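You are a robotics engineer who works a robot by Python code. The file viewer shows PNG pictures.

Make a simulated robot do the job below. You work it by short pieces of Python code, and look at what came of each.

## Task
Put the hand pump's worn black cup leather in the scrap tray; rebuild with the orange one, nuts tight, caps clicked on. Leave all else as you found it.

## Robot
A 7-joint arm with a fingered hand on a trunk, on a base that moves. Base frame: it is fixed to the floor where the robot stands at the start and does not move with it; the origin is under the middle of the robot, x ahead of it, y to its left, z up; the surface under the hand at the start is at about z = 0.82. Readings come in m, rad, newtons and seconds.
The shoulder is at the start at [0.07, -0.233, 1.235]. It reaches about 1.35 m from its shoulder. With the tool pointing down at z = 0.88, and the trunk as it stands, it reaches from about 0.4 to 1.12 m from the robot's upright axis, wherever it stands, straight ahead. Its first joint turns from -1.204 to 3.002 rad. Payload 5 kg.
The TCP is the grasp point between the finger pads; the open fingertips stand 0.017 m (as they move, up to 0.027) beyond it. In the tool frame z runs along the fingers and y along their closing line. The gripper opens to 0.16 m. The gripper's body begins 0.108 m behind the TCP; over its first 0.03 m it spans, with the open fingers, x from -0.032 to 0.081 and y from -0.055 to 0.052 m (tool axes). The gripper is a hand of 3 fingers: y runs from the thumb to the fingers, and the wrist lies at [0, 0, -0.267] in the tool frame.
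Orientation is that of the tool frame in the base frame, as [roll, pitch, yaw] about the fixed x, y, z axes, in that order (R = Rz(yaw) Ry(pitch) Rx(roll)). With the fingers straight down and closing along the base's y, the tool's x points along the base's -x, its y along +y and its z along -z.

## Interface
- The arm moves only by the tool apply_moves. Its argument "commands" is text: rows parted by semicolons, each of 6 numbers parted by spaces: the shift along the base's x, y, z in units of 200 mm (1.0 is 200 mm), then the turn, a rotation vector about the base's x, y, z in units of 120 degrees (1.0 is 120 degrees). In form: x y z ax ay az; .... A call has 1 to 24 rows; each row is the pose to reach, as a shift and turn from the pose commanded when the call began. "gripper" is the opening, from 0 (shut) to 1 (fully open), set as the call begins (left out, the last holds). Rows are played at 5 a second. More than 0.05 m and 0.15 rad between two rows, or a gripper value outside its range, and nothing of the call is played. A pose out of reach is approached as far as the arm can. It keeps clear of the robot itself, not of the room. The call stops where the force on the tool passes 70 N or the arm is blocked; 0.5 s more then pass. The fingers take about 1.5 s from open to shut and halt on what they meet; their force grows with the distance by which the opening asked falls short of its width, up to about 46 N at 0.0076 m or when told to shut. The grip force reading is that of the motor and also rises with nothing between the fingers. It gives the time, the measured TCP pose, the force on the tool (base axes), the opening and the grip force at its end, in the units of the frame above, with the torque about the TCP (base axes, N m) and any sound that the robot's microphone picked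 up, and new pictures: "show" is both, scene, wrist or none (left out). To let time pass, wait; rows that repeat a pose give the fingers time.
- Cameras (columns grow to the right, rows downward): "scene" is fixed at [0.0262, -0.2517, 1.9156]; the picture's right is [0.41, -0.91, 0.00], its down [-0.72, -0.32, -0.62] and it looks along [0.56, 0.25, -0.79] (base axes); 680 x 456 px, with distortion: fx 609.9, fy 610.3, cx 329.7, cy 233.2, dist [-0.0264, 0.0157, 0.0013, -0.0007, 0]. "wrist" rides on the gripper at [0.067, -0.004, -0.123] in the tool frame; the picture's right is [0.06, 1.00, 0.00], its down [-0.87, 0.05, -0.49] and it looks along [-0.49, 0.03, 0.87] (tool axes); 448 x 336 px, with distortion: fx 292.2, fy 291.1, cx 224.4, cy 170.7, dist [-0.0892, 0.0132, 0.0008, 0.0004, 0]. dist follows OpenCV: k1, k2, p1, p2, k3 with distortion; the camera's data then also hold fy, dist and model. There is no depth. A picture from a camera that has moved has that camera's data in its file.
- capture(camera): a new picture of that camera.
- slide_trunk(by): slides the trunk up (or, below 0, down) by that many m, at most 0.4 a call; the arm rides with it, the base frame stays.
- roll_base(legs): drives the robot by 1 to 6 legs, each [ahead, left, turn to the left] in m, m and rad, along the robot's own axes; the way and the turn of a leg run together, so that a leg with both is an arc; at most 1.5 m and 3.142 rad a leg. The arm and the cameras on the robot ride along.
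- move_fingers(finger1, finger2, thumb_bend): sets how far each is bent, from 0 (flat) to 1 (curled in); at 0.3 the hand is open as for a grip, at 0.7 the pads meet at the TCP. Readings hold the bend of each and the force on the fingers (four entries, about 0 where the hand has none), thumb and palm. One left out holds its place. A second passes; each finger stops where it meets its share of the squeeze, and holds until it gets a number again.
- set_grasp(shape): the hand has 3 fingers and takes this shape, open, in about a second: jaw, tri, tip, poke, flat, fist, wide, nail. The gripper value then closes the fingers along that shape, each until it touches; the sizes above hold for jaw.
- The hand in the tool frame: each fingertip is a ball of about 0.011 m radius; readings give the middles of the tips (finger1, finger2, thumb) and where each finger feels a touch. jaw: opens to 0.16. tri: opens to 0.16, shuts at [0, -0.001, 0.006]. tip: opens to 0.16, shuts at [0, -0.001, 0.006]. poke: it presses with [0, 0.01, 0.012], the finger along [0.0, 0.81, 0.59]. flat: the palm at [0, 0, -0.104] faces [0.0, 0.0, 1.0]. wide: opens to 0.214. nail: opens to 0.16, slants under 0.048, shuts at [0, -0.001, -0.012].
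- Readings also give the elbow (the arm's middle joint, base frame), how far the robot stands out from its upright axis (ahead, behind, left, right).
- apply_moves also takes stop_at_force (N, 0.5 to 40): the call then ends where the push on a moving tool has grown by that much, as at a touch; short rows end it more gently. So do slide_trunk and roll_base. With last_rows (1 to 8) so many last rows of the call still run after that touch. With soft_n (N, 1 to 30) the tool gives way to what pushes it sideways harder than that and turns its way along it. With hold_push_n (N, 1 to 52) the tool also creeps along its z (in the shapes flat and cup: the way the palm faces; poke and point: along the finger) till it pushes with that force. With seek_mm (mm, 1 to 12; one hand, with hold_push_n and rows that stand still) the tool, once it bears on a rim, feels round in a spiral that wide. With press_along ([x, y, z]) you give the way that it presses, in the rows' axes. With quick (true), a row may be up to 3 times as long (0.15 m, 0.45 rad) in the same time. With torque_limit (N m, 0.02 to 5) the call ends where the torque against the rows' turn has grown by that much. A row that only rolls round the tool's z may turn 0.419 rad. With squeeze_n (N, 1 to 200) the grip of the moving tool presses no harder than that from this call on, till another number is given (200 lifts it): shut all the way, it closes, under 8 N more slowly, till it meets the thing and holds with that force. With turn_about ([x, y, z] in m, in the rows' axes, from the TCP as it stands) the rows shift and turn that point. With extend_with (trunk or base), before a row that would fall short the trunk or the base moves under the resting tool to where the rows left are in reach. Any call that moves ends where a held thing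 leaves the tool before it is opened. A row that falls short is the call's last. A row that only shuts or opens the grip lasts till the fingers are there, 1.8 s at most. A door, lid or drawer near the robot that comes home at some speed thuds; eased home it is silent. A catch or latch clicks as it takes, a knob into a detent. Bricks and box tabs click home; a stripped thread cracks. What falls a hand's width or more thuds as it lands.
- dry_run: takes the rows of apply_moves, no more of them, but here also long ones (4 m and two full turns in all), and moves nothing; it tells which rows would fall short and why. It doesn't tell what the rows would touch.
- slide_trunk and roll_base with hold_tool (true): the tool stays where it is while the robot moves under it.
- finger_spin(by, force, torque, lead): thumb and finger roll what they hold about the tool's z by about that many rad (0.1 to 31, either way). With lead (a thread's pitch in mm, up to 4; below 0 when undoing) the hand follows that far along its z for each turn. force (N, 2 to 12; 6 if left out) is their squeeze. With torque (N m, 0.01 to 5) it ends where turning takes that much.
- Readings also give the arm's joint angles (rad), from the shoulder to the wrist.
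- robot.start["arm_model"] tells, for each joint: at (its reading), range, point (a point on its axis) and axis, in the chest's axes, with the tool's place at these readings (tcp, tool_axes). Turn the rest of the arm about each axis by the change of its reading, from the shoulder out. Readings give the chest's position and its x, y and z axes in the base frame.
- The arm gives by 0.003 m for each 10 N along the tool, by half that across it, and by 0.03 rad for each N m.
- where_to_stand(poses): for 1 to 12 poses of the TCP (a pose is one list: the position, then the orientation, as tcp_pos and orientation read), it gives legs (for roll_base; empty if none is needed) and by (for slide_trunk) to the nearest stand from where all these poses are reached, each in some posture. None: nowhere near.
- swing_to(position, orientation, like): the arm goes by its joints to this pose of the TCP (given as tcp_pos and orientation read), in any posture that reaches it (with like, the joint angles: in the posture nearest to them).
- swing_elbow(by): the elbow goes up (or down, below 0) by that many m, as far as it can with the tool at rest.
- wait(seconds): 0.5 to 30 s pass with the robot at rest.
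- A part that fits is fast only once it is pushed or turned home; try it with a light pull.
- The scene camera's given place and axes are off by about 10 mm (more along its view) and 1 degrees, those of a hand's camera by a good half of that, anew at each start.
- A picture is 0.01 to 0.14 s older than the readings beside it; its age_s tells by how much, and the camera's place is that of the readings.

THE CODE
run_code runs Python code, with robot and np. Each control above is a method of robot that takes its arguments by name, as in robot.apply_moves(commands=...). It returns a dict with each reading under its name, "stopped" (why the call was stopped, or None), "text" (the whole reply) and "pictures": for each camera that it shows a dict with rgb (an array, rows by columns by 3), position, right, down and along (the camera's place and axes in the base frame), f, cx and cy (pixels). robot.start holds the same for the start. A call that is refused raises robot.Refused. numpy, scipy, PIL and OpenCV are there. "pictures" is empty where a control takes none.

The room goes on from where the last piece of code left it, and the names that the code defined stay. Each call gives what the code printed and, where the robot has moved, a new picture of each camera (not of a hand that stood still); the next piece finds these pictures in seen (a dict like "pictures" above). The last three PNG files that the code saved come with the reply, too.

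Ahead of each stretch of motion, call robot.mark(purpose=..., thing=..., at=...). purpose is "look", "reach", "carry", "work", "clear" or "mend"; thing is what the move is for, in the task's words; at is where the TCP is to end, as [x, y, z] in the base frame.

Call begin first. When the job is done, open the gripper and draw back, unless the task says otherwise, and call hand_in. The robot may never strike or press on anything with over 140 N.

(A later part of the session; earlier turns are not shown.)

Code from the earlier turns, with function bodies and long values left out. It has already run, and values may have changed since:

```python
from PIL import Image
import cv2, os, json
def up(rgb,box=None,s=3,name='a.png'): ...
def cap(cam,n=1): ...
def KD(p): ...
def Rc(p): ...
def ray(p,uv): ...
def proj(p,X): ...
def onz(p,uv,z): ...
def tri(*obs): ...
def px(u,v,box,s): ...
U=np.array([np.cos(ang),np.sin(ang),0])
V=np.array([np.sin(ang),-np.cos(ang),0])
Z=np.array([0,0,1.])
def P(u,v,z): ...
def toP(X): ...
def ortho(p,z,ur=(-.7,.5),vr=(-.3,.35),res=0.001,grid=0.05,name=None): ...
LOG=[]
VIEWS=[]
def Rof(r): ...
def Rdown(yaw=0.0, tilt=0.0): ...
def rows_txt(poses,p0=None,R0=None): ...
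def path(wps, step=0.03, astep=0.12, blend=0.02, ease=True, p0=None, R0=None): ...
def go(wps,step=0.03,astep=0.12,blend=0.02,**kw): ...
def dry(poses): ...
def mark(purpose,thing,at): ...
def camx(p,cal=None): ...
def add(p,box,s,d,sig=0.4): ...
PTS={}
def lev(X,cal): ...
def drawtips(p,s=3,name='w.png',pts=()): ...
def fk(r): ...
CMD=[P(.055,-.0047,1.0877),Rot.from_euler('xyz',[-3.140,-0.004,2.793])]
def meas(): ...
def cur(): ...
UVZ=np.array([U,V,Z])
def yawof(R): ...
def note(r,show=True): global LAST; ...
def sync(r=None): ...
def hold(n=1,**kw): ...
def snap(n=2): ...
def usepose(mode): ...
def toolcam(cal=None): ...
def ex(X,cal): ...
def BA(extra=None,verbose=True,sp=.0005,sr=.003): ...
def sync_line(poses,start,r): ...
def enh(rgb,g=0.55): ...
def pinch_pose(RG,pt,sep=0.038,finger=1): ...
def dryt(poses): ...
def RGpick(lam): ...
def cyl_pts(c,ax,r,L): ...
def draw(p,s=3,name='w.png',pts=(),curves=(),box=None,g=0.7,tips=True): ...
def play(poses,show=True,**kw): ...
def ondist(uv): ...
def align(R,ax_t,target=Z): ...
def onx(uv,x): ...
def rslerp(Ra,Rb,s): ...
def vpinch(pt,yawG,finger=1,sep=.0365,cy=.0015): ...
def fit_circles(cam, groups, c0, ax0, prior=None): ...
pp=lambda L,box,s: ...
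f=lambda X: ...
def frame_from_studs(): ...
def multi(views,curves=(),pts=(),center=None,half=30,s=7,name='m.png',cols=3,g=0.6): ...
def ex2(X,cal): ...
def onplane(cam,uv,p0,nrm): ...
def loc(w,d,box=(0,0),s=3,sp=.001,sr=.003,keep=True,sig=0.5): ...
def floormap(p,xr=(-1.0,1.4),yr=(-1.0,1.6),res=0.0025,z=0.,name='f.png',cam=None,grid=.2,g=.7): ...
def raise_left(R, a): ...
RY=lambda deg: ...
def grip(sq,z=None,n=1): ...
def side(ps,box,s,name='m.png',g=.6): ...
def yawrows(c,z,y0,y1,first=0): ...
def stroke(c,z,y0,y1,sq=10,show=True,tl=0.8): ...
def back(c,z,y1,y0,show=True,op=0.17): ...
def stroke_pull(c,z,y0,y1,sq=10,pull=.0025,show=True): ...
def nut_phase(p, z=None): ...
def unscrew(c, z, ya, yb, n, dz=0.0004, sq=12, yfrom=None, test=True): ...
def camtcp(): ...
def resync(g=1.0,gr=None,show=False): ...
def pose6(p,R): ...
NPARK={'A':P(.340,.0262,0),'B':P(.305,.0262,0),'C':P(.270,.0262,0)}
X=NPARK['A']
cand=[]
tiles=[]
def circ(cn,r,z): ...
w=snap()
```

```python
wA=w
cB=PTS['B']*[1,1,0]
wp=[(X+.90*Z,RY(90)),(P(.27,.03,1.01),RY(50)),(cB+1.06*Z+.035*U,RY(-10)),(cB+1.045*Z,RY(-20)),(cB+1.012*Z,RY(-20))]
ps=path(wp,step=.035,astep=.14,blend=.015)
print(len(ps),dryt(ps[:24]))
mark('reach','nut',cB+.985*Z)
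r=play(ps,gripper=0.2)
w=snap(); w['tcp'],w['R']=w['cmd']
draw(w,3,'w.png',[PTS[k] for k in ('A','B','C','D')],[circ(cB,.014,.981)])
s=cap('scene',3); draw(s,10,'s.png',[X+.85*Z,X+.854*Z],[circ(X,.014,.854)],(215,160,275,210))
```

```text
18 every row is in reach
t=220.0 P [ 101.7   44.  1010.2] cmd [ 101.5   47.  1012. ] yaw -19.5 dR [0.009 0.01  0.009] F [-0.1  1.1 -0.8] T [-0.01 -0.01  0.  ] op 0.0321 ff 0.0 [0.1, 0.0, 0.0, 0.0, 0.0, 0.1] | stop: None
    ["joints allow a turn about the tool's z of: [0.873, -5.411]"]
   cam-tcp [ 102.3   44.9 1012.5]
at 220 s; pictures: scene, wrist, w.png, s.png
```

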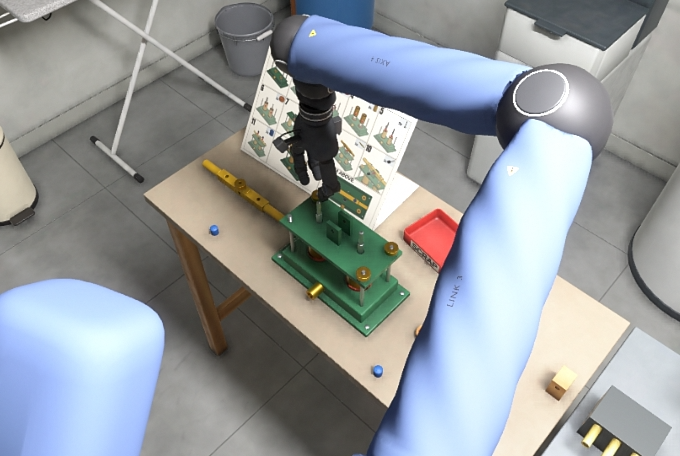

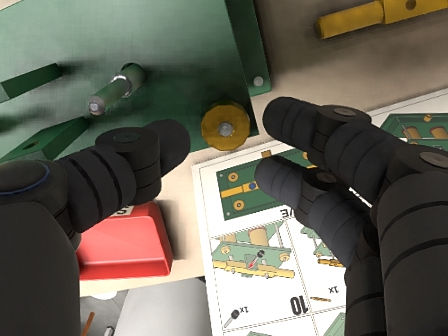

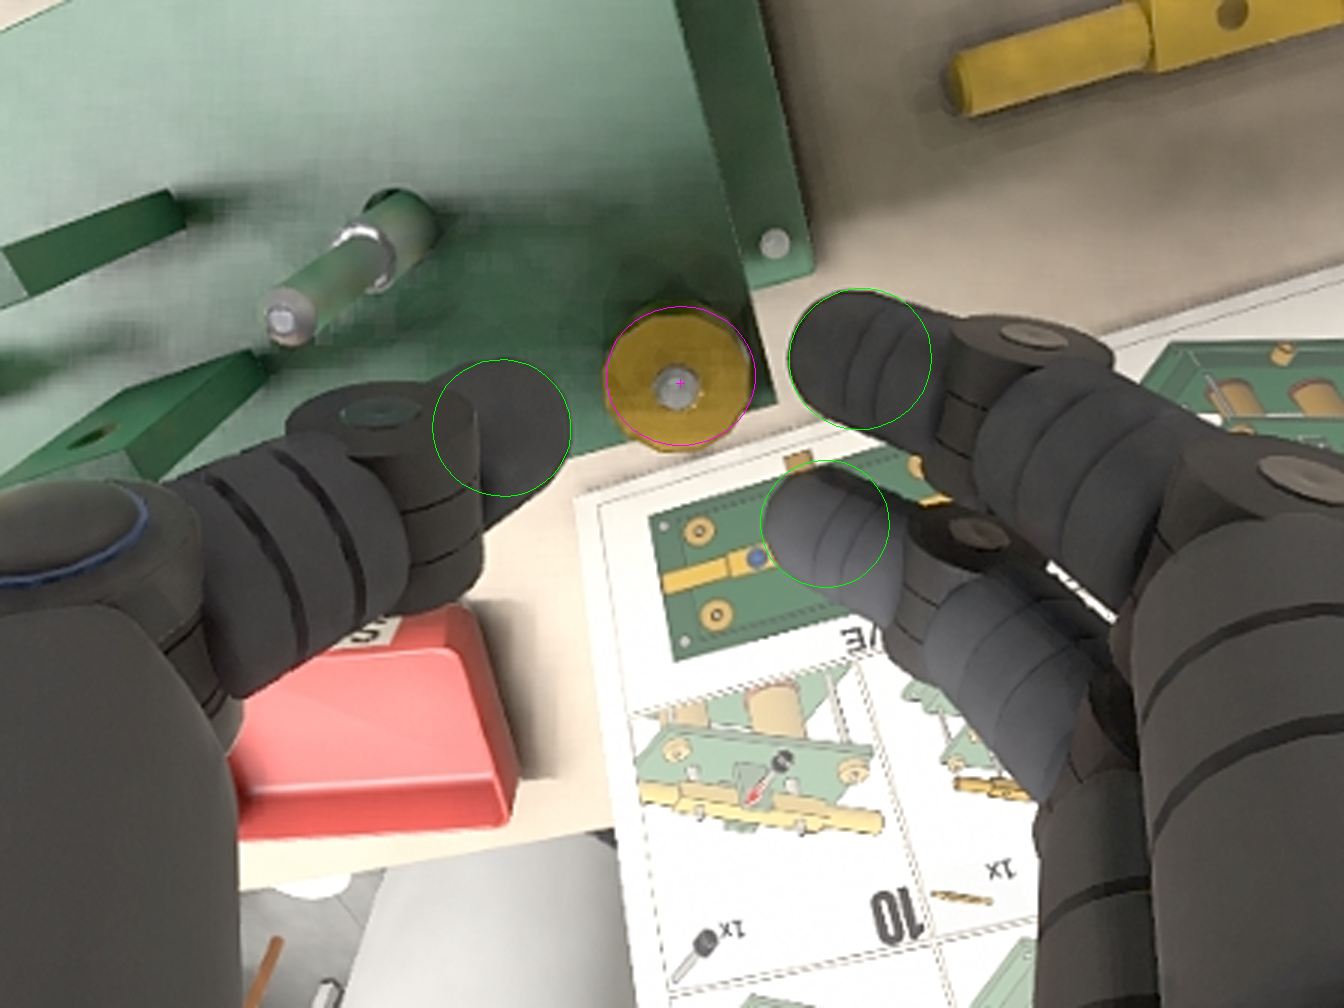

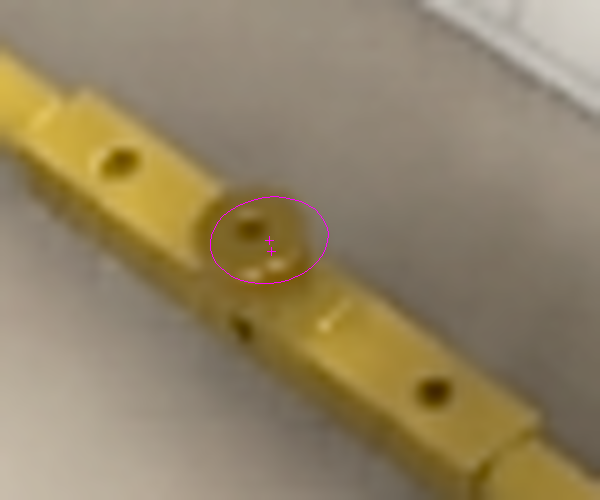

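```python
wA['tcp'],wA['R']=wA['cmd']
def tri2(obs):
    A=np.zeros((3,3)); b=np.zeros(3)
    for p,uv in obs:
        o,d=ray(camx(p),uv); d=d/np.linalg.norm(d); M=np.eye(3)-np.outer(d,d); A+=M; b+=M@o
    return np.linalg.solve(A,b)
print('nutA',toP(tri2([(wA,px(343,320,(140,70),4)),(s,px(251,228,(215,160),10))]))*1000)
print('hole far',toP(tri2([(wA,px(322,580,(140,70),4)),(s,px(120,162,(215,160),10))]))*1000)
print('hole near',toP(tri2([(wA,(229.7,11.5)),(s,px(435,392,(215,160),10))]))*1000)
def close_(c,z,y,sq=13,show=False):
    return play([(c+z*Z,RY(y))],gripper=0.0,squeeze_n=sq,show=show)
def turn_(c,z,y0,y1,tl=.8,show=False,lift=0):
    ps=yawrows(c,z,y0,y1)
    if lift: ps+=[(c+(z+lift)*Z,RY(y1))]*2
    return play(ps,torque_limit=tl,show=show)
def reopen_(c,z2,y1,y0,op=.18,show=False):
    z=CMD[0][2]
    r=play([cur()],gripper=op,show=False)
    ps=([(c+z2*Z,RY(y1))] if np.linalg.norm(c+z2*Z-CMD[0])>2e-4 else [])+yawrows(c,z2,y1,y0)
    return play(ps,show=show)
c=cB-.0003*U+.0007*V
r=go([(c+.9853*Z,RY(-20))],step=.012)
mark('work','nut',c+.9853*Z)
r=close_(c,.9853,-20,sq=20,show=True)
w1=snap()
r=turn_(c,.9853,-20,100,tl=1.0,show=True)
w2=snap()
multi([w1,w2],center=c+.981*Z,half=55,s=5,cols=2)
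```

```text
nutA [342.9745  25.6541 855.0166]
hole far [396.9412  26.3093 837.8582]
hole near [282.1979  27.5836 843.5111]
t=220.9 P [101.1  47.  985.3] cmd [101.2  47.7 985.3] yaw -19.5 dR [0.009 0.01  0.009] F [-0.3 -0.6  0.3] T [ 0.02 -0.01  0.  ] op 0.0321 ff 0.1 [0.0, 0.0, 0.1, 0.0, 0.0, 0.0] | stop: None
    ["joints allow a turn about the tool's z of: [0.873, -5.411]"]
t=222.3 P [101.2  46.8 984.8] cmd [101.2  47.7 985.3] yaw -19.5 dR [0.01  0.012 0.009] F [ 0.5 -0.1 -0.2] T [-0.02  0.02 -0.02] op 0.0162 ff 14.3 [7.8, 6.6, 0.0, 0.1, 12.9, 0.1] | stop: None
    ['mean force: [-0.05, 0.29, 0.22]', 'touch: [[0.0102, 0.0082, 0.0052], [-0.0091, 0.0087, 0.0066], [-0.0001, -0.0131, 0.0053]]', "joints allow a turn about the tool's z of: [0.873, -5.411]"]
   cam-tcp [101.9  47.1 986.9]
t=224.1 P [101.   47.5 985.6] cmd [101.2  47.7 985.3] yaw 100.6 dR [ 0.009 -0.011  0.011] F [-0.9 -5.2  1.1] T [ 0.02 -0.03 -0.02] op 0.0159 ff 19.8 [12.7, 11.5, 0.1, 0.0, 15.8, 0.0] | stop: None
    ['touch: [[0.0105, 0.0089, 0.0063], [-0.0103, 0.0095, 0.0054], [0.0004, -0.0123, 0.0042]]', "joints allow a turn about the tool's z of: [2.967, -3.316]"]
   cam-tcp [101.1  48.2 986.7]
(171, 93) (170, 91)
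at 224 s; pictures: scene, wrist, m.png
```

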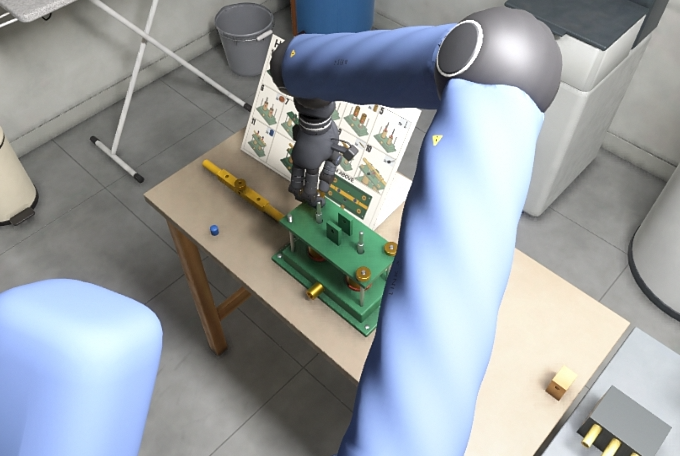

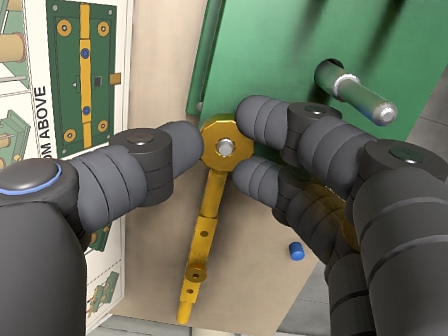

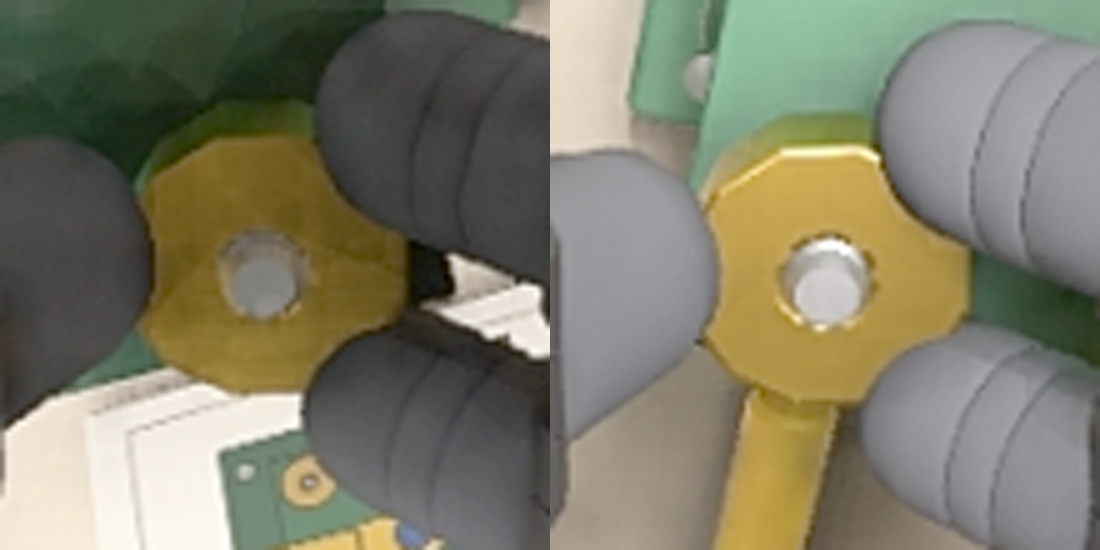

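```python
def cycles(c,z,ya,yb,n,dz=.0004,sq=13,lift=0,tl=.8):
    for i in range(n):
        z+=dz
        r=reopen_(c,z,yawof(CMD[1]) if abs(((yawof(CMD[1])-yb+180)%360)-180)>1 else yb,ya)
        if r['stopped']: print('back',r['stopped']); return z,False
        r=close_(c,z,ya,sq)
        r=turn_(c,z,ya,yb,tl=tl,lift=lift if i==n-1 else 0,show=False)
        print(i,'z %.1f'%(z*1000),'F',np.round(UVZ@np.array(r['force']),1),'Tz',r['ft_torque'][2],'op',r['opening'],r['finger forces'],'t',r['t'])
        if r['stopped']: print('turn',r['stopped']); return z,False
    return z,True
c=cB-.0003*U+.0002*V
z,ok=cycles(c,.9853,-20,100,5,dz=.00035)
w3=snap()
multi([w2,w3],center=c+.981*Z,half=55,s=5,cols=2)
```

```text
0 z 985.6 F [ 1.2  0.  -0.5] Tz 0.0 op 0.0184 [7.1, 6.2, 0.0, 0.0, 9.6, 0.0] t 231.2
1 z 986.0 F [-0.5 -2.6  0.2] Tz -0.02 op 0.0164 [7.1, 7.8, 0.0, 0.0, 9.7, 0.0] t 237.7
2 z 986.3 F [ 0.3 -1.9  0.6] Tz 0.0 op 0.0163 [7.1, 8.1, 0.0, 0.0, 10.0, 0.0] t 243.8
3 z 986.7 F [ 2.6 -1.3  0.7] Tz -0.04 op 0.0172 [5.1, 7.4, 0.0, 0.1, 8.6, 0.0] t 250.0
4 z 987.0 F [-3.1 -1.4  1. ] Tz -0.03 op 0.0172 [7.6, 7.0, 0.0, 0.0, 9.9, 0.0] t 256.0
   cam-tcp [102.5  47.4 988. ]
(171, 91) (170, 89)
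at 256 s; pictures: scene, wrist, m.png
```

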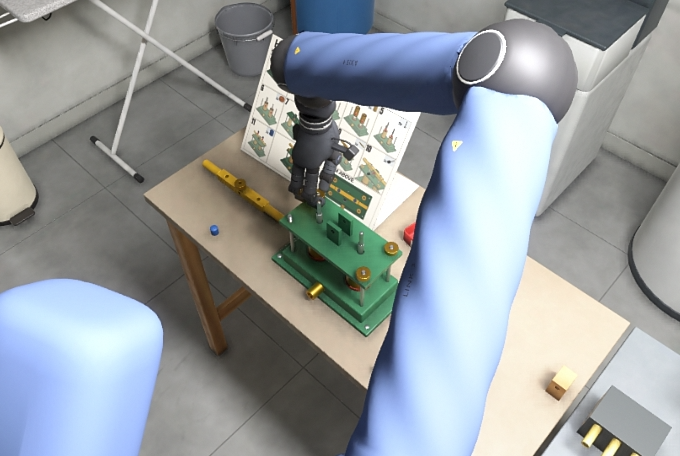

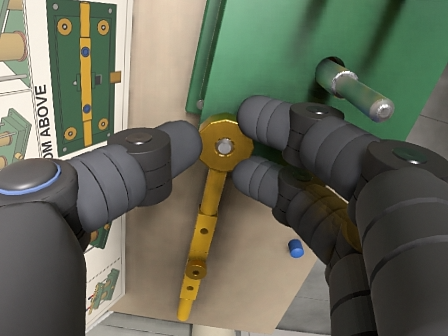

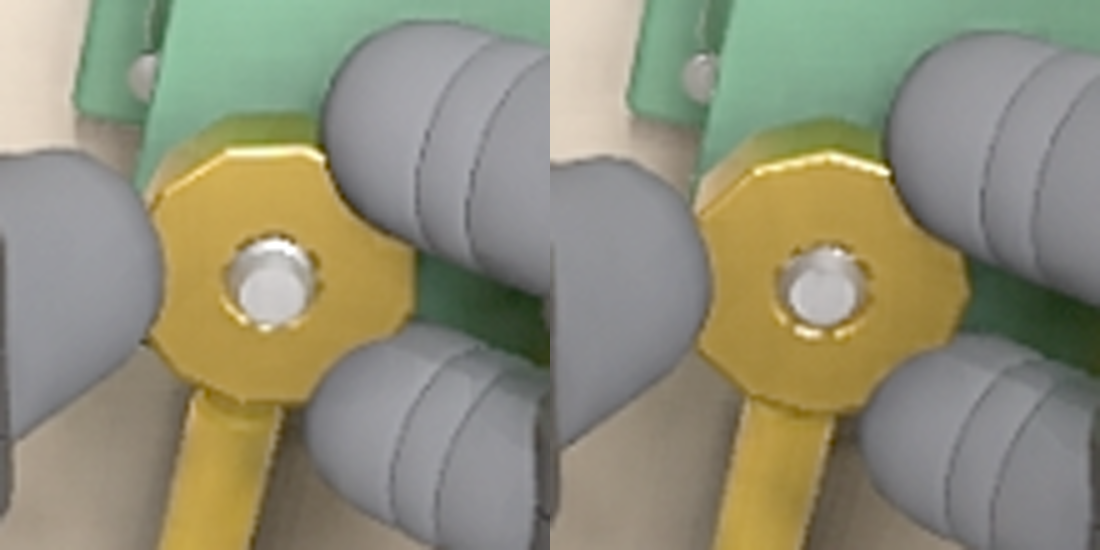

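```python
def trylift(c,z,y,f=5):
    r=play([(c+(z+d)*Z,RY(y)) for d in (.002,.004,.006)],stop_at_force=f,show=False)
    print('lift: z %.1f'%(CMD[0][2]*1000),'F',np.round(UVZ@np.array(r['force']),1),'op',r['opening'],r['finger forces'],r['stopped'])
    return r
z,ok=cycles(c,z,-20,100,1,dz=.00035)
w4=snap()
r=trylift(c,z,100)
w5=snap()
multi([w3,w4,w5],center=c+.981*Z,half=55,s=4,cols=3)
```

```text
0 z 987.4 F [-0.2 -1.6  0.3] Tz -0.08 op 0.0169 [7.3, 7.7, 0.0, 0.0, 11.0, 0.0] t 262.4
   cam-tcp [102.   48.1 988.2]
lift: z 987.4 F [ 1.  -0.6 -0.4] op 0.0168 [6.4, 7.6, 0.0, 0.0, 11.6, 0.0] stopped in row 3: the force on the tool changed by as much as was asked; the commanded pose now lies on the row's line, as far along as the tool got
   cam-tcp [101.7  47.2 989.9]
(170, 89) (169, 89) (169, 89)
at 263 s; pictures: scene, wrist, m.png
```

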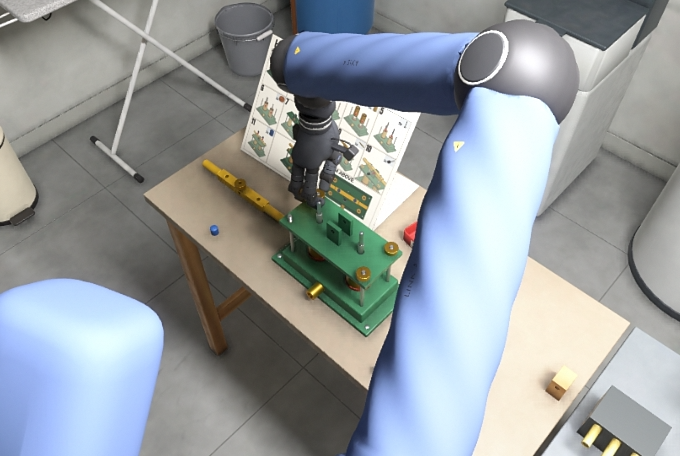

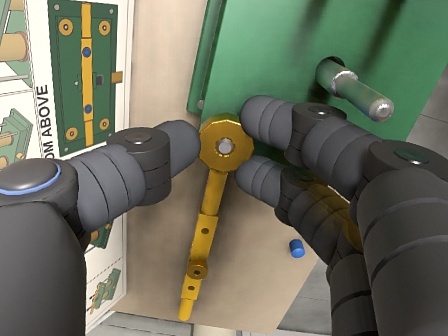

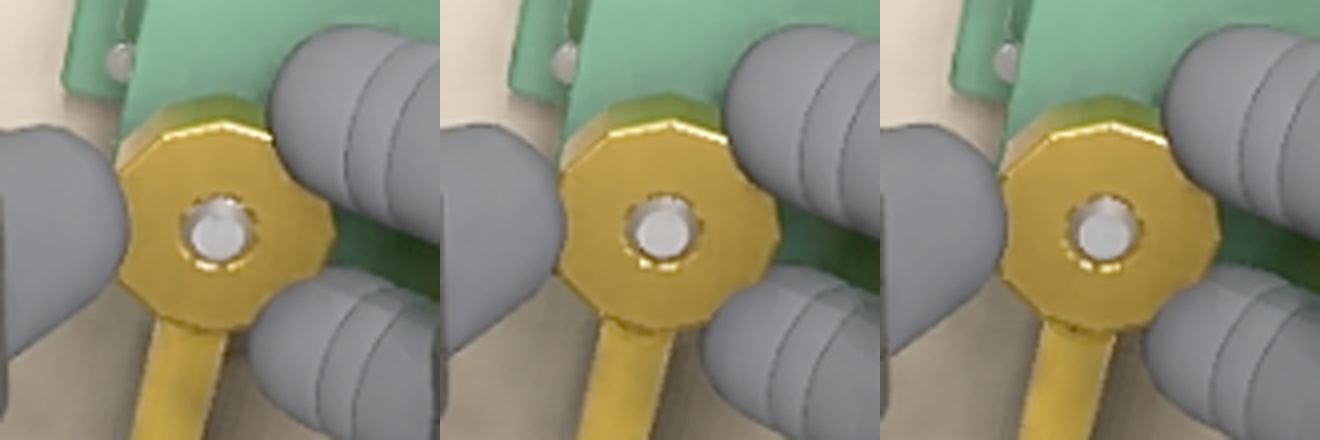

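```python
for i,v in enumerate(VIEWS[18:],18): print(i,(toP(v['cmd'][0])*1000).round(1),round(yawof(v['cmd'][1])))
multi([VIEWS[i] for i in (19,20,21)],center=PTS['A']-.002*Z,half=45,s=5,cols=3)
for l in LOG[-75:]:
    print(l['t'],round(yawof(Rof(l))),(toP(np.array(l['tcp_pos']))*1000).round(1),l['opening'],l['force'],l['ft_torque'][2],(l['stopped'] or '')[:40])
```

```text
18 [ 101.4  -33.6 1012. ] 66
19 [100.7 -33.8 980. ] 66
20 [101.3 -33.2 987.5] 66
21 [ 101.3  -33.2 1008. ] -174
22 [340.   26.2 868. ] 90
23 [340.   26.2 857.7] 90
24 [340.   26.2 857.7] 90
25 [ 101.5   47.  1012. ] -20
26 [101.2  47.7 985.3] -20
27 [101.2  47.7 985.3] 100
28 [101.2  47.2 987. ] 100
29 [101.2  47.2 987.4] 100
30 [101.2  47.2 987.4] 100
(181, 106) (182, 99) (180, 82) 
115.8 81 [100.3 -33.1 984.6] 0.0087 [1.3, -0.4, 0.0] -0.04 
117.4 -174 [101.6 -30.6 984.3] 0.0085 [8.0, 2.6, -0.6] -0.01 
121.3 66 [ 99.8 -33.4 985.7] 0.0329 [1.0, 0.2, 2.4] 0.04 
121.9 66 [101.5 -32.9 985.1] 0.0332 [0.3, -0.9, -0.2] 0.01 
124.4 -174 [101.9 -33.7 985. ] 0.0183 [-2.2, 2.3, 0.7] -0.01 
127.4 66 [101.7 -33.6 985.4] 0.0274 [0.4, 0.4, 0.4] 0.03 
130.0 -173 [101.9 -33.2 984.5] 0.0169 [2.0, 2.6, -0.9] -0.02 
132.7 66 [102.1 -32.6 986.1] 0.0275 [1.2, 0.0, 0.2] 0.0 
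134.9 -173 [102.3 -33.2 986.1] 0.0148 [-3.3, 1.4, 1.3] -0.01 
135.7 -174 [100.  -33.7 986.2] 0.0148 [-1.7, 1.3, -4.2] -0.04 
137.6 66 [100.9 -33.8 986.2] 0.0279 [0.6, 0.3, -0.4] -0.02 
140.2 -174 [102.7 -33.6 986.1] 0.0178 [0.9, 5.4, -4.2] -0.01 
142.2 66 [101.6 -33.1 986.5] 0.0269 [0.1, -0.4, -0.3] 0.0 
144.5 -174 [102.1 -33.5 985.6] 0.0157 [1.0, 2.5, -1.6] -0.01 
146.2 66 [101.9 -32.8 984.9] 0.0263 [-0.6, 0.1, 0.6] -0.01 
149.0 -173 [102.6 -34.2 987.7] 0.0162 [1.3, 3.9, -4.8] -0.05 
149.7 -174 [100.2 -33.5 984.9] 0.0197 [-0.3, -0.5, 0.1] 0.02 
151.5 66 [101.4 -31.5 986. ] 0.0282 [-0.8, 0.0, 0.4] 0.01 
152.6 66 [101.1 -31.9 985.9] 0.0166 [1.4, 0.2, -0.4] -0.01 
154.2 -174 [102.4 -33.6 984.3] 0.0172 [-1.3, 1.7, 0.7] -0.04 
156.1 126 [102.1 -33.3 984.6] 0.027 [0.0, 0.2, 0.1] -0.01 
163.0 -177 [101.3 -33.5 985.8] 0.0223 [1.5, -0.1, -0.5] 0.01 
165.3 63 [100.8 -32.4 985.8] 0.0261 [-0.1, -0.5, 1.3] -0.04 
167.9 -170 [102.3 -34.4 986.9] 0.0156 [0.9, 5.2, 0.6] -0.04 
171.4 63 [100.9 -33.1 986.7] 0.0281 [-0.2, 0.7, 0.3] 0.04 
174.0 -170 [101.9 -33.3 986.9] 0.0178 [1.0, -0.5, 0.5] -0.01 
176.6 63 [102.2 -34.2 988.5] 0.0286 [0.5, -0.2, 0.2] 0.03 
178.9 -171 [102.3 -34.5 988.7] 0.0172 [-0.8, 0.5, 0.5] 0.0 
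181.7 63 [102.2 -34.3 988.9] 0.0265 [-0.2, -0.3, -0.2] 0.0 
184.4 -171 [102.9 -35.9 986.5] 0.0159 [-9.5, 2.9, 2.2] -0.16 
188.1 63 [101.8 -35.2 988.4] 0.0259 [0.7, -0.8, 1.0] -0.02 
190.8 -171 [102.3 -36.5 987.4] 0.0163 [-11.2, 2.6, 0.4] -0.26 
194.3 63 [101.9 -34.2 988.8] 0.0281 [0.5, -0.2, -0.1] -0.03 
197.0 -170 [100.5 -37.9 988.9] 0.0155 [-13.0, 1.7, -3.4] -0.26 
199.2 -170 [100.1 -36.9 990.1] 0.0309 [-0.1, -0.3, 0.5] -0.04 
201.1 65 [103.3 -28.1 989.2] 0.0303 [-0.6, -0.5, -0.8] 0.01 
201.6 66 [102.6 -34.6 987.5] 0.0303 [-0.6, 0.1, 0.0] -0.02 
203.0 66 [100.5 -33.  987. ] 0.0152 [1.8, -1.9, 0.4] 0.0 
203.7 86 [100.6 -33.5 987.6] 0.0154 [3.7, -1.8, -0.3] 0.02 
204.4 127 [100.9 -33.8 987.8] 0.0154 [3.2, -0.2, 0.2] -0.03 
205.5 -173 [102.4 -34.5 987.5] 0.0155 [2.0, 1.2, 0.0] -0.03 
206.6 -174 [101.6 -34.  992.8] 0.0155 [0.4, 2.2, -1.7] 0.01 
208.1 -174 [ 101.   -34.3 1008.1] 0.0155 [0.2, 0.3, -0.1] -0.01 
211.8 90 [340.5  25.3 867.9] 0.0149 [0.7, 0.0, -1.0] 0.01 
213.2 90 [341.9  25.2 857.7] 0.0148 [0.0, -0.6, -0.3] 0.02 stopped in row 5: the force on the tool 
215.3 90 [340.3  25.4 857.3] 0.0321 [-0.2, -0.3, -0.3] -0.02 
220.0 -19 [ 101.7   44.  1010.2] 0.0321 [1.0, -0.5, -0.8] 0.0 
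220.9 -19 [101.1  47.  985.3] 0.0321 [-0.7, -0.1, 0.3] 0.0 
222.3 -19 [101.2  46.8 984.8] 0.0162 [0.1, 0.5, -0.2] -0.02 
224.1 101 [101.   47.5 985.6] 0.0159 [-5.2, 0.9, 1.1] -0.02 
226.2 101 [100.6  47.2 985.3] 0.0306 [0.0, 0.1, 1.5] -0.01 
228.0 -20 [101.5  47.2 985.1] 0.03 [-0.4, -0.5, 0.4] 0.02 
229.4 -20 [101.7  47.5 984.5] 0.0188 [0.7, -0.4, 0.6] -0.02 
231.2 100 [102.   46.4 985.2] 0.0184 [0.4, 1.1, -0.5] 0.0 
232.6 100 [101.9  46.9 985.1] 0.027 [0.8, 0.9, 0.4] 0.01 
234.7 -20 [101.2  46.8 985.1] 0.029 [-0.5, 0.0, 0.0] 0.0 
235.9 -20 [101.2  46.4 985.3] 0.0164 [1.8, 1.0, -0.2] 0.01 
237.7 101 [101.6  46.2 985.9] 0.0164 [-2.6, 0.4, 0.2] -0.02 
238.9 100 [102.   46.  986.3] 0.0306 [-1.1, 0.0, -0.6] 0.05 
240.8 -20 [101.6  46.1 986.1] 0.0305 [0.0, 0.8, 0.4] 0.0 
242.1 -20 [101.3  46.6 985.4] 0.0164 [0.3, 0.5, -0.3] -0.04 
243.8 100 [101.9  46.5 985.6] 0.0163 [-1.7, 0.9, 0.6] 0.0 
244.9 100 [100.4  47.5 987.7] 0.0299 [-0.3, 0.5, 0.8] 0.0 
246.9 -20 [100.4  46.9 987.3] 0.0297 [-0.7, 0.2, -0.2] 0.02 
248.0 -20 [100.4  46.9 987.5] 0.019 [0.2, 1.4, -0.7] 0.01 
250.0 100 [102.3  46.9 986.8] 0.0172 [-0.3, 2.9, 0.7] -0.04 
251.2 100 [101.8  46.7 986.9] 0.0298 [0.6, 0.6, -1.0] 0.04 
253.0 -20 [100.5  46.2 988.7] 0.0297 [0.1, -0.1, 0.5] -0.01 
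254.3 -19 [100.9  46.  988.2] 0.0183 [0.5, 0.9, 0.5] 0.01 
256.0 101 [101.8  46.5 986.4] 0.0172 [-2.4, -2.4, 1.0] -0.03 
257.4 100 [102.   46.9 986.4] 0.0282 [-0.1, -0.1, 0.2] -0.02 
259.3 -20 [102.   46.9 986.7] 0.0284 [0.5, -0.2, 1.3] -0.02 
260.7 -20 [102.   46.5 986.1] 0.0179 [0.2, 0.2, 0.1] -0.04 
262.4 101 [101.7  46.4 986.6] 0.0169 [-1.6, 0.4, 0.3] -0.08 
263.5 100 [101.5  46.5 986.8] 0.0168 [-0.2, 1.1, -0.4] -0.05 stopped in row 3: the force on the tool
at 263 s; pictures: m.png
```

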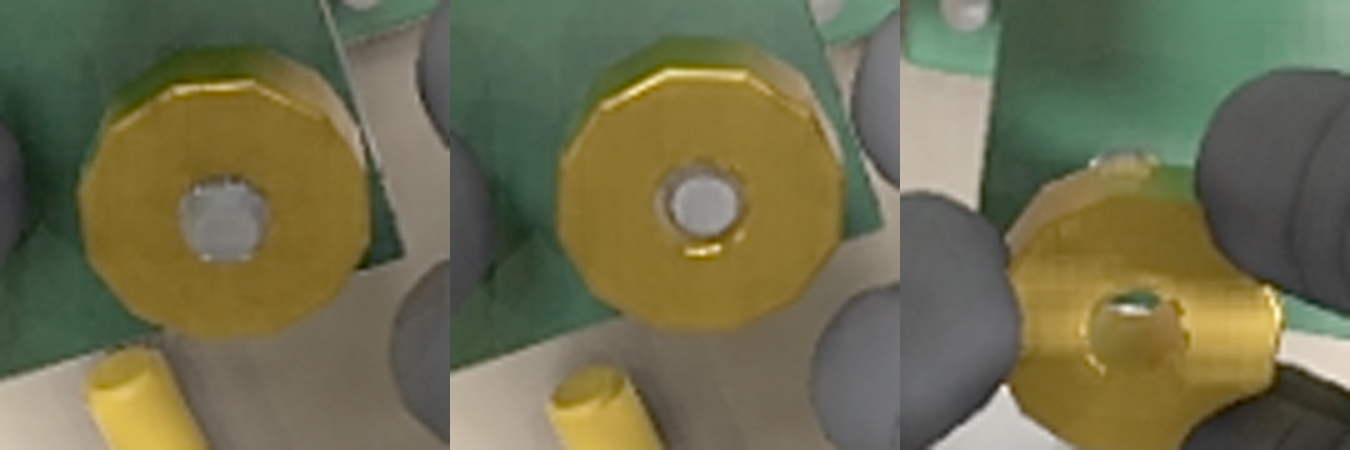

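```python
z,ok=cycles(c,z,-20,100,2,dz=.0002)
w4=snap()
r=trylift(c,z,100)
w5=snap()
multi([w3,w4,w5],center=c+.981*Z,half=55,s=4,cols=3)
```

```text
0 z 987.6 F [-0.1 -3.4  0.8] Tz -0.07 op 0.015 [7.0, 8.9, 0.0, 0.0, 10.2, 0.1] t 269.9
1 z 987.8 F [2.9 1.6 0.7] Tz -0.04 op 0.019 [4.8, 5.9, 0.0, 0.0, 10.8, 0.1] t 276.0
   cam-tcp [102.5  47.8 989.7]
lift: z 990.2 F [2.1 0.4 0.5] op 0.0188 [5.0, 6.2, 0.1, 0.0, 10.3, 0.0] stopped in row 3: the force on the tool changed by as much as was asked; the commanded pose now lies on the row's line, as far along as the tool got
   cam-tcp [101.5  47.5 989.4]
(170, 89) (169, 87) (171, 86)
at 277 s; pictures: scene, wrist, m.png
```

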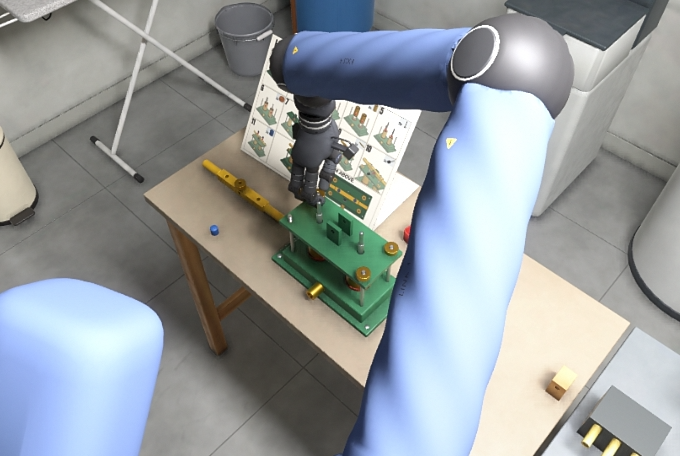

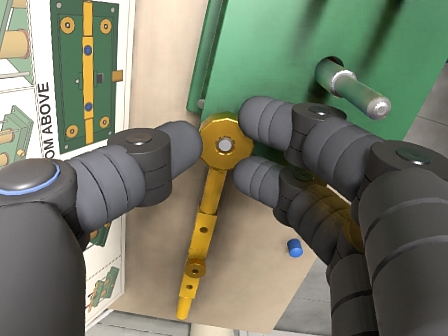

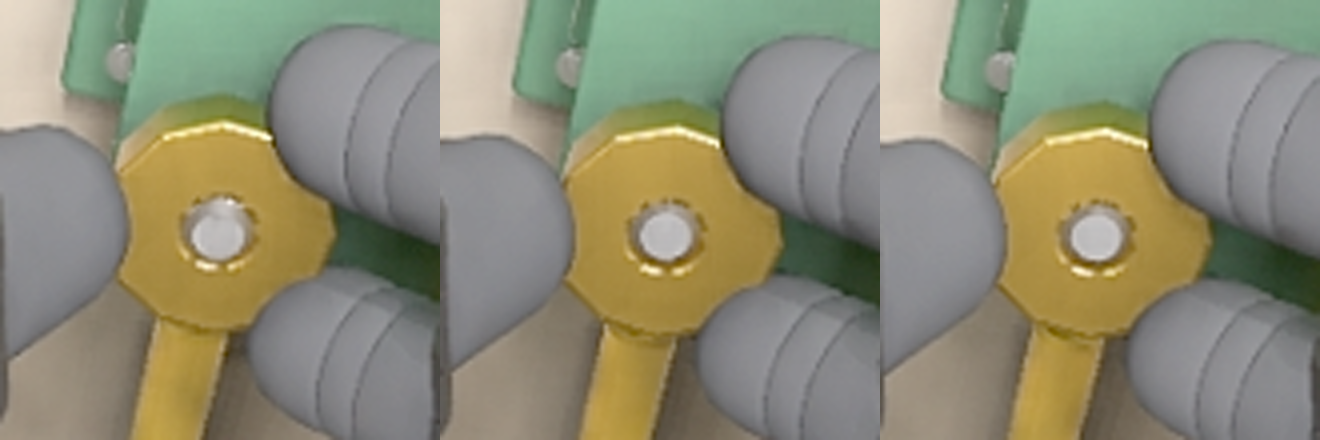

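```python
z,ok=cycles(c,z,-20,100,2,dz=.0002)
w4=snap()
r=trylift(c,z,100)
w5=snap()
multi([w3,w4,w5],center=c+.981*Z,half=55,s=4,cols=3)
```

```text
0 z 988.0 F [1.7 2.  0.2] Tz 0.0 op 0.0175 [6.0, 7.2, 0.0, 0.0, 13.1, 0.1] t 283.4
1 z 988.2 F [ 2.4 -0.   0.1] Tz 0.0 op 0.0176 [5.0, 7.3, 0.0, 0.1, 10.5, 0.1] t 289.2
   cam-tcp [101.   47.8 988.2]
lift: z 994.2 F [ 0.8  0.9 -0.6] op 0.0176 [5.8, 6.6, 0.1, 0.0, 10.6, 0.0] None
   cam-tcp [101.2  47.4 995.7]
(170, 89) (168, 90) (171, 85)
at 290 s; pictures: scene, wrist, m.png
```

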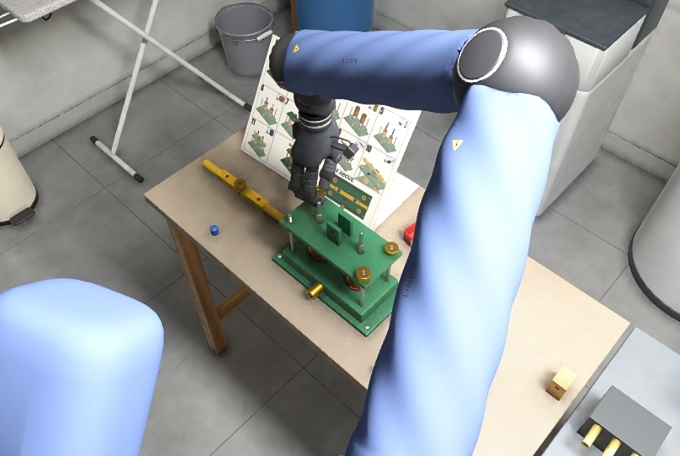

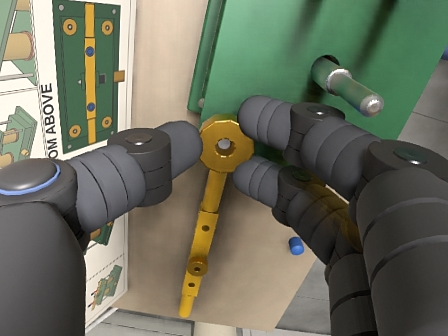

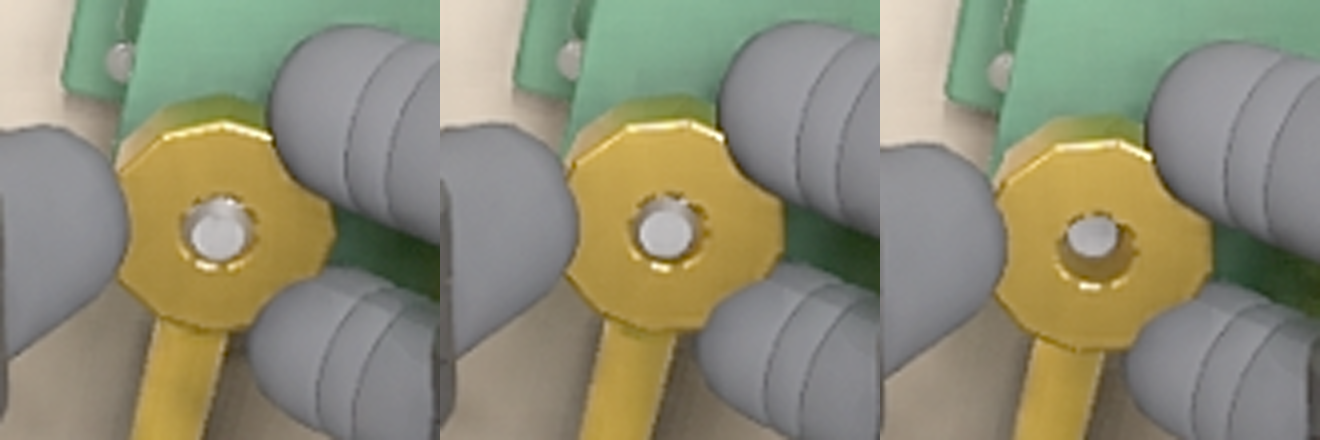

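```python
NPARK['B']=P(.228,-.050,0); X=NPARK['B']
wp=[(c+1.02*Z,RY(100)),(P(.19,-.01,1.03),RY(94)),(X+.96*Z,RY(90)),(X+.847*Z,RY(90))]
ps=path(wp,step=.03,astep=.14,blend=.012)
print(len(ps),dryt(ps[:24]))
mark('carry','nut',X+.839*Z)
r=play(ps)
r=play([(X+z*Z,RY(90)) for z in (.843,.841,.8395,.838,.8365)],stop_at_force=2.0)
w=snap(); draw(w,4,'w.png',[X+.82*Z],[circ(X,.014,.834)],(140,70,320,220))
```

```text
13 every row is in reach
t=293.4 P [227.8 -51.1 846.5] cmd [228. -50. 847.] yaw 90.5 dR [ 0.011 -0.012  0.009] F [ 0.9  1.  -0.3] T [ 0.02 -0.04  0.01] op 0.0179 ff 13.1 [6.6, 6.3, 0.1, 0.1, 10.9, 0.0] | stop: None
    ['touch: [[0.0087, 0.0084, 0.0048], [-0.0086, 0.0095, 0.0056], [-0.0001, -0.0127, 0.004]]', "joints allow a turn about the tool's z of: [2.793, -2.094]"]
t=295.1 P [228.  -50.8 838.6] cmd [228.  -50.  838.6] yaw 90.5 dR [ 0.01  -0.01   0.009] F [-0.9  0.4  0.6] T [-0.1  -0.02 -0.05] op 0.0181 ff 13.1 [6.7, 7.0, 0.0, 0.0, 12.0, 0.0] | stop: stopped in row 5: the force on the tool changed by as much as was asked; the commanded pose now lies on the row's line, as far along as the tool got
    ['touch: [[0.0097, 0.0093, 0.0051], [-0.0096, 0.009, 0.0072], [-0.0002, -0.0133, 0.0049]]', "joints allow a turn about the tool's z of: [2.793, -2.094]", "stopped in row 5: the force on the tool changed by as much as was asked; the commanded pose now lies on the row's line, as far along as the tool got"]
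   cam-tcp [228.8 -51.3 839.7]
at 295 s; pictures: scene, wrist, w.png
```

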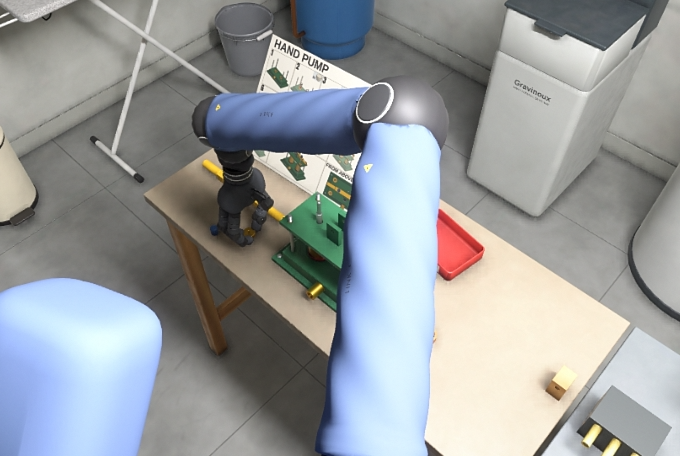

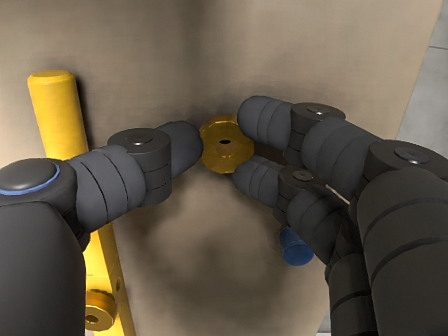

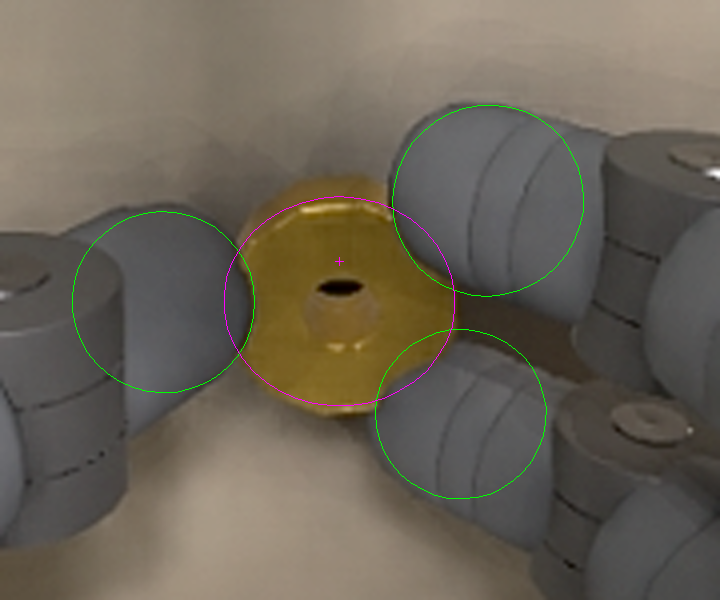

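```python
mark('clear','nut',X+.90*Z)
r=play([(X+.8392*Z,RY(90))],gripper=0.2,show=False)
wB=snap(); wB['tcp'],wB['R']=wB['cmd']
cC=PTS['C']*[1,1,0]
wp=[(X+.97*Z,RY(90)),(P(.19,-.05,1.06),RY(75)),(cC+1.065*Z+.03*U,RY(0)),(cC+1.05*Z,RY(-5)),(cC+1.012*Z,RY(-5))]
ps=path(wp,step=.04,astep=.14,blend=.02)
print(len(ps),dryt(ps[:24]))
mark('reach','nut',cC+.985*Z)
r=play(ps)
w=snap(); w['tcp'],w['R']=w['cmd']
draw(w,3,'w.png',[PTS[k] for k in ('A','B','C','D')],[circ(cC,.014,.981)])
draw(wB,4,'b.png',[X+.834*Z],[circ(X,.014,.834)],(140,70,320,220))
```

```text
cam-tcp [229.5 -50.  839.3]
19 every row is in reach
t=302.8 P [ -95.   -33.7 1011.5] cmd [ -95.4  -33.6 1012. ] yaw -4.5 dR [0.006 0.012 0.008] F [-0.5 -0.7  0. ] T [-0.01  0.01 -0.01] op 0.0339 ff 0.0 [0.0, 0.0, 0.0, 0.0, 0.1, 0.0] | stop: None
    ["joints allow a turn about the tool's z of: [0.873, -5.061]"]
   cam-tcp [ -93.8  -32.9 1012.4]
at 303 s; pictures: scene, wrist, w.png, b.png
```

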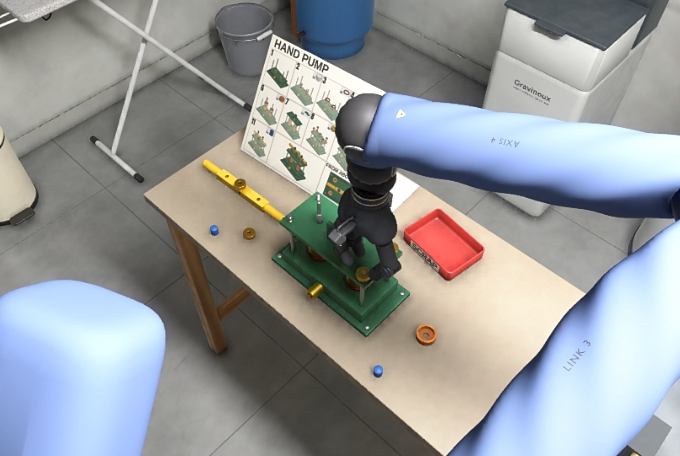

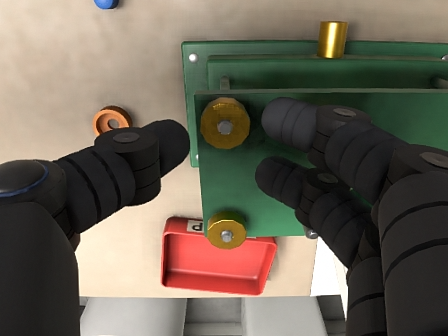

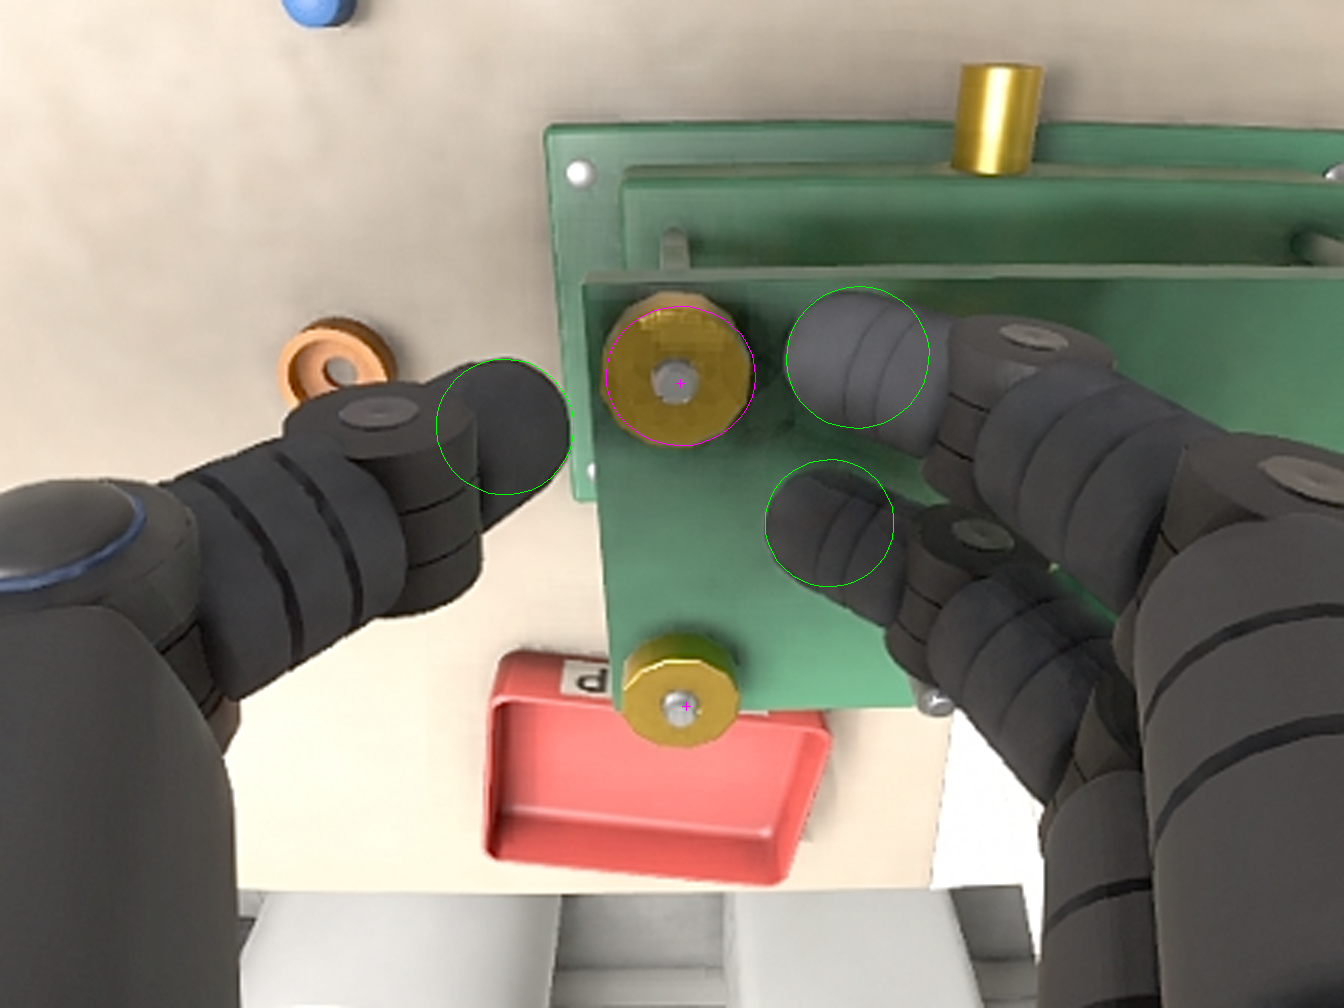

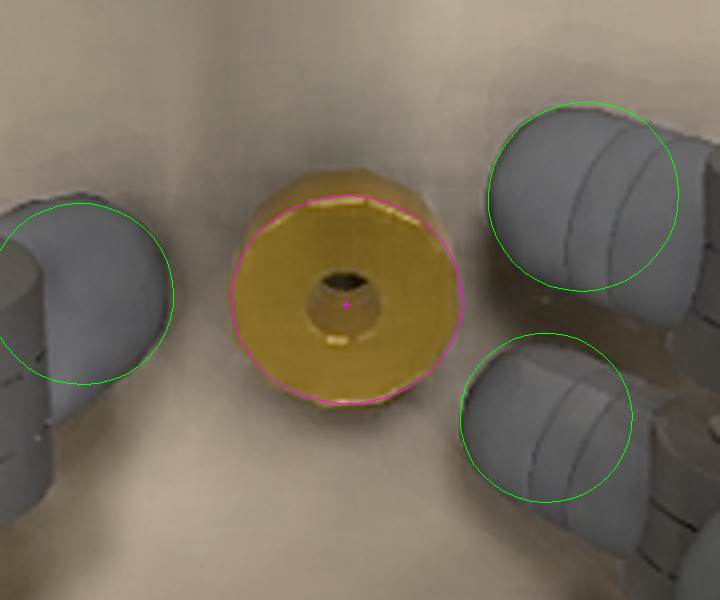

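```python
c=cC-.0007*U
r=go([(c+.9853*Z,RY(-5))],step=.012,show=False)
mark('work','nut',c+.9853*Z)
r=close_(c,.9853,-5,sq=18,show=False)
r=turn_(c,.9853,-5,115,tl=1.0,show=True)
z=.9853
if not r['stopped']:
    z,ok=cycles(c,z,-5,115,4,dz=.0003)
w2=snap()
multi([w2],center=c+.981*Z,half=55,s=5,cols=1)
```

```text
t=306.9 P [-113.2  -38.5  981.6] cmd [-113.2  -38.5  981.6] yaw 78.5 dR [0. 0. 0.] F [-13.4  -4.5   1.9] T [ 0.07 -0.06  0.03] op 0.0148 ff 18.0 [0.1, 10.9, 0.0, 0.0, 13.9, 0.0] | stop: stopped in row 5: the held thing left the tool; the commanded pose is now the measured one
    ['touch: [-, [-0.0172, 0.0128, 0.0055], [-0.0085, -0.0088, 0.0027]]', "joints allow a turn about the tool's z of: [2.443, -3.665]", 'stopped in row 5: the held thing left the tool; the commanded pose is now the measured one']
   cam-tcp [-112.1  -36.4  984. ]
(166, 126)
at 308 s; pictures: scene, wrist, m.png
```

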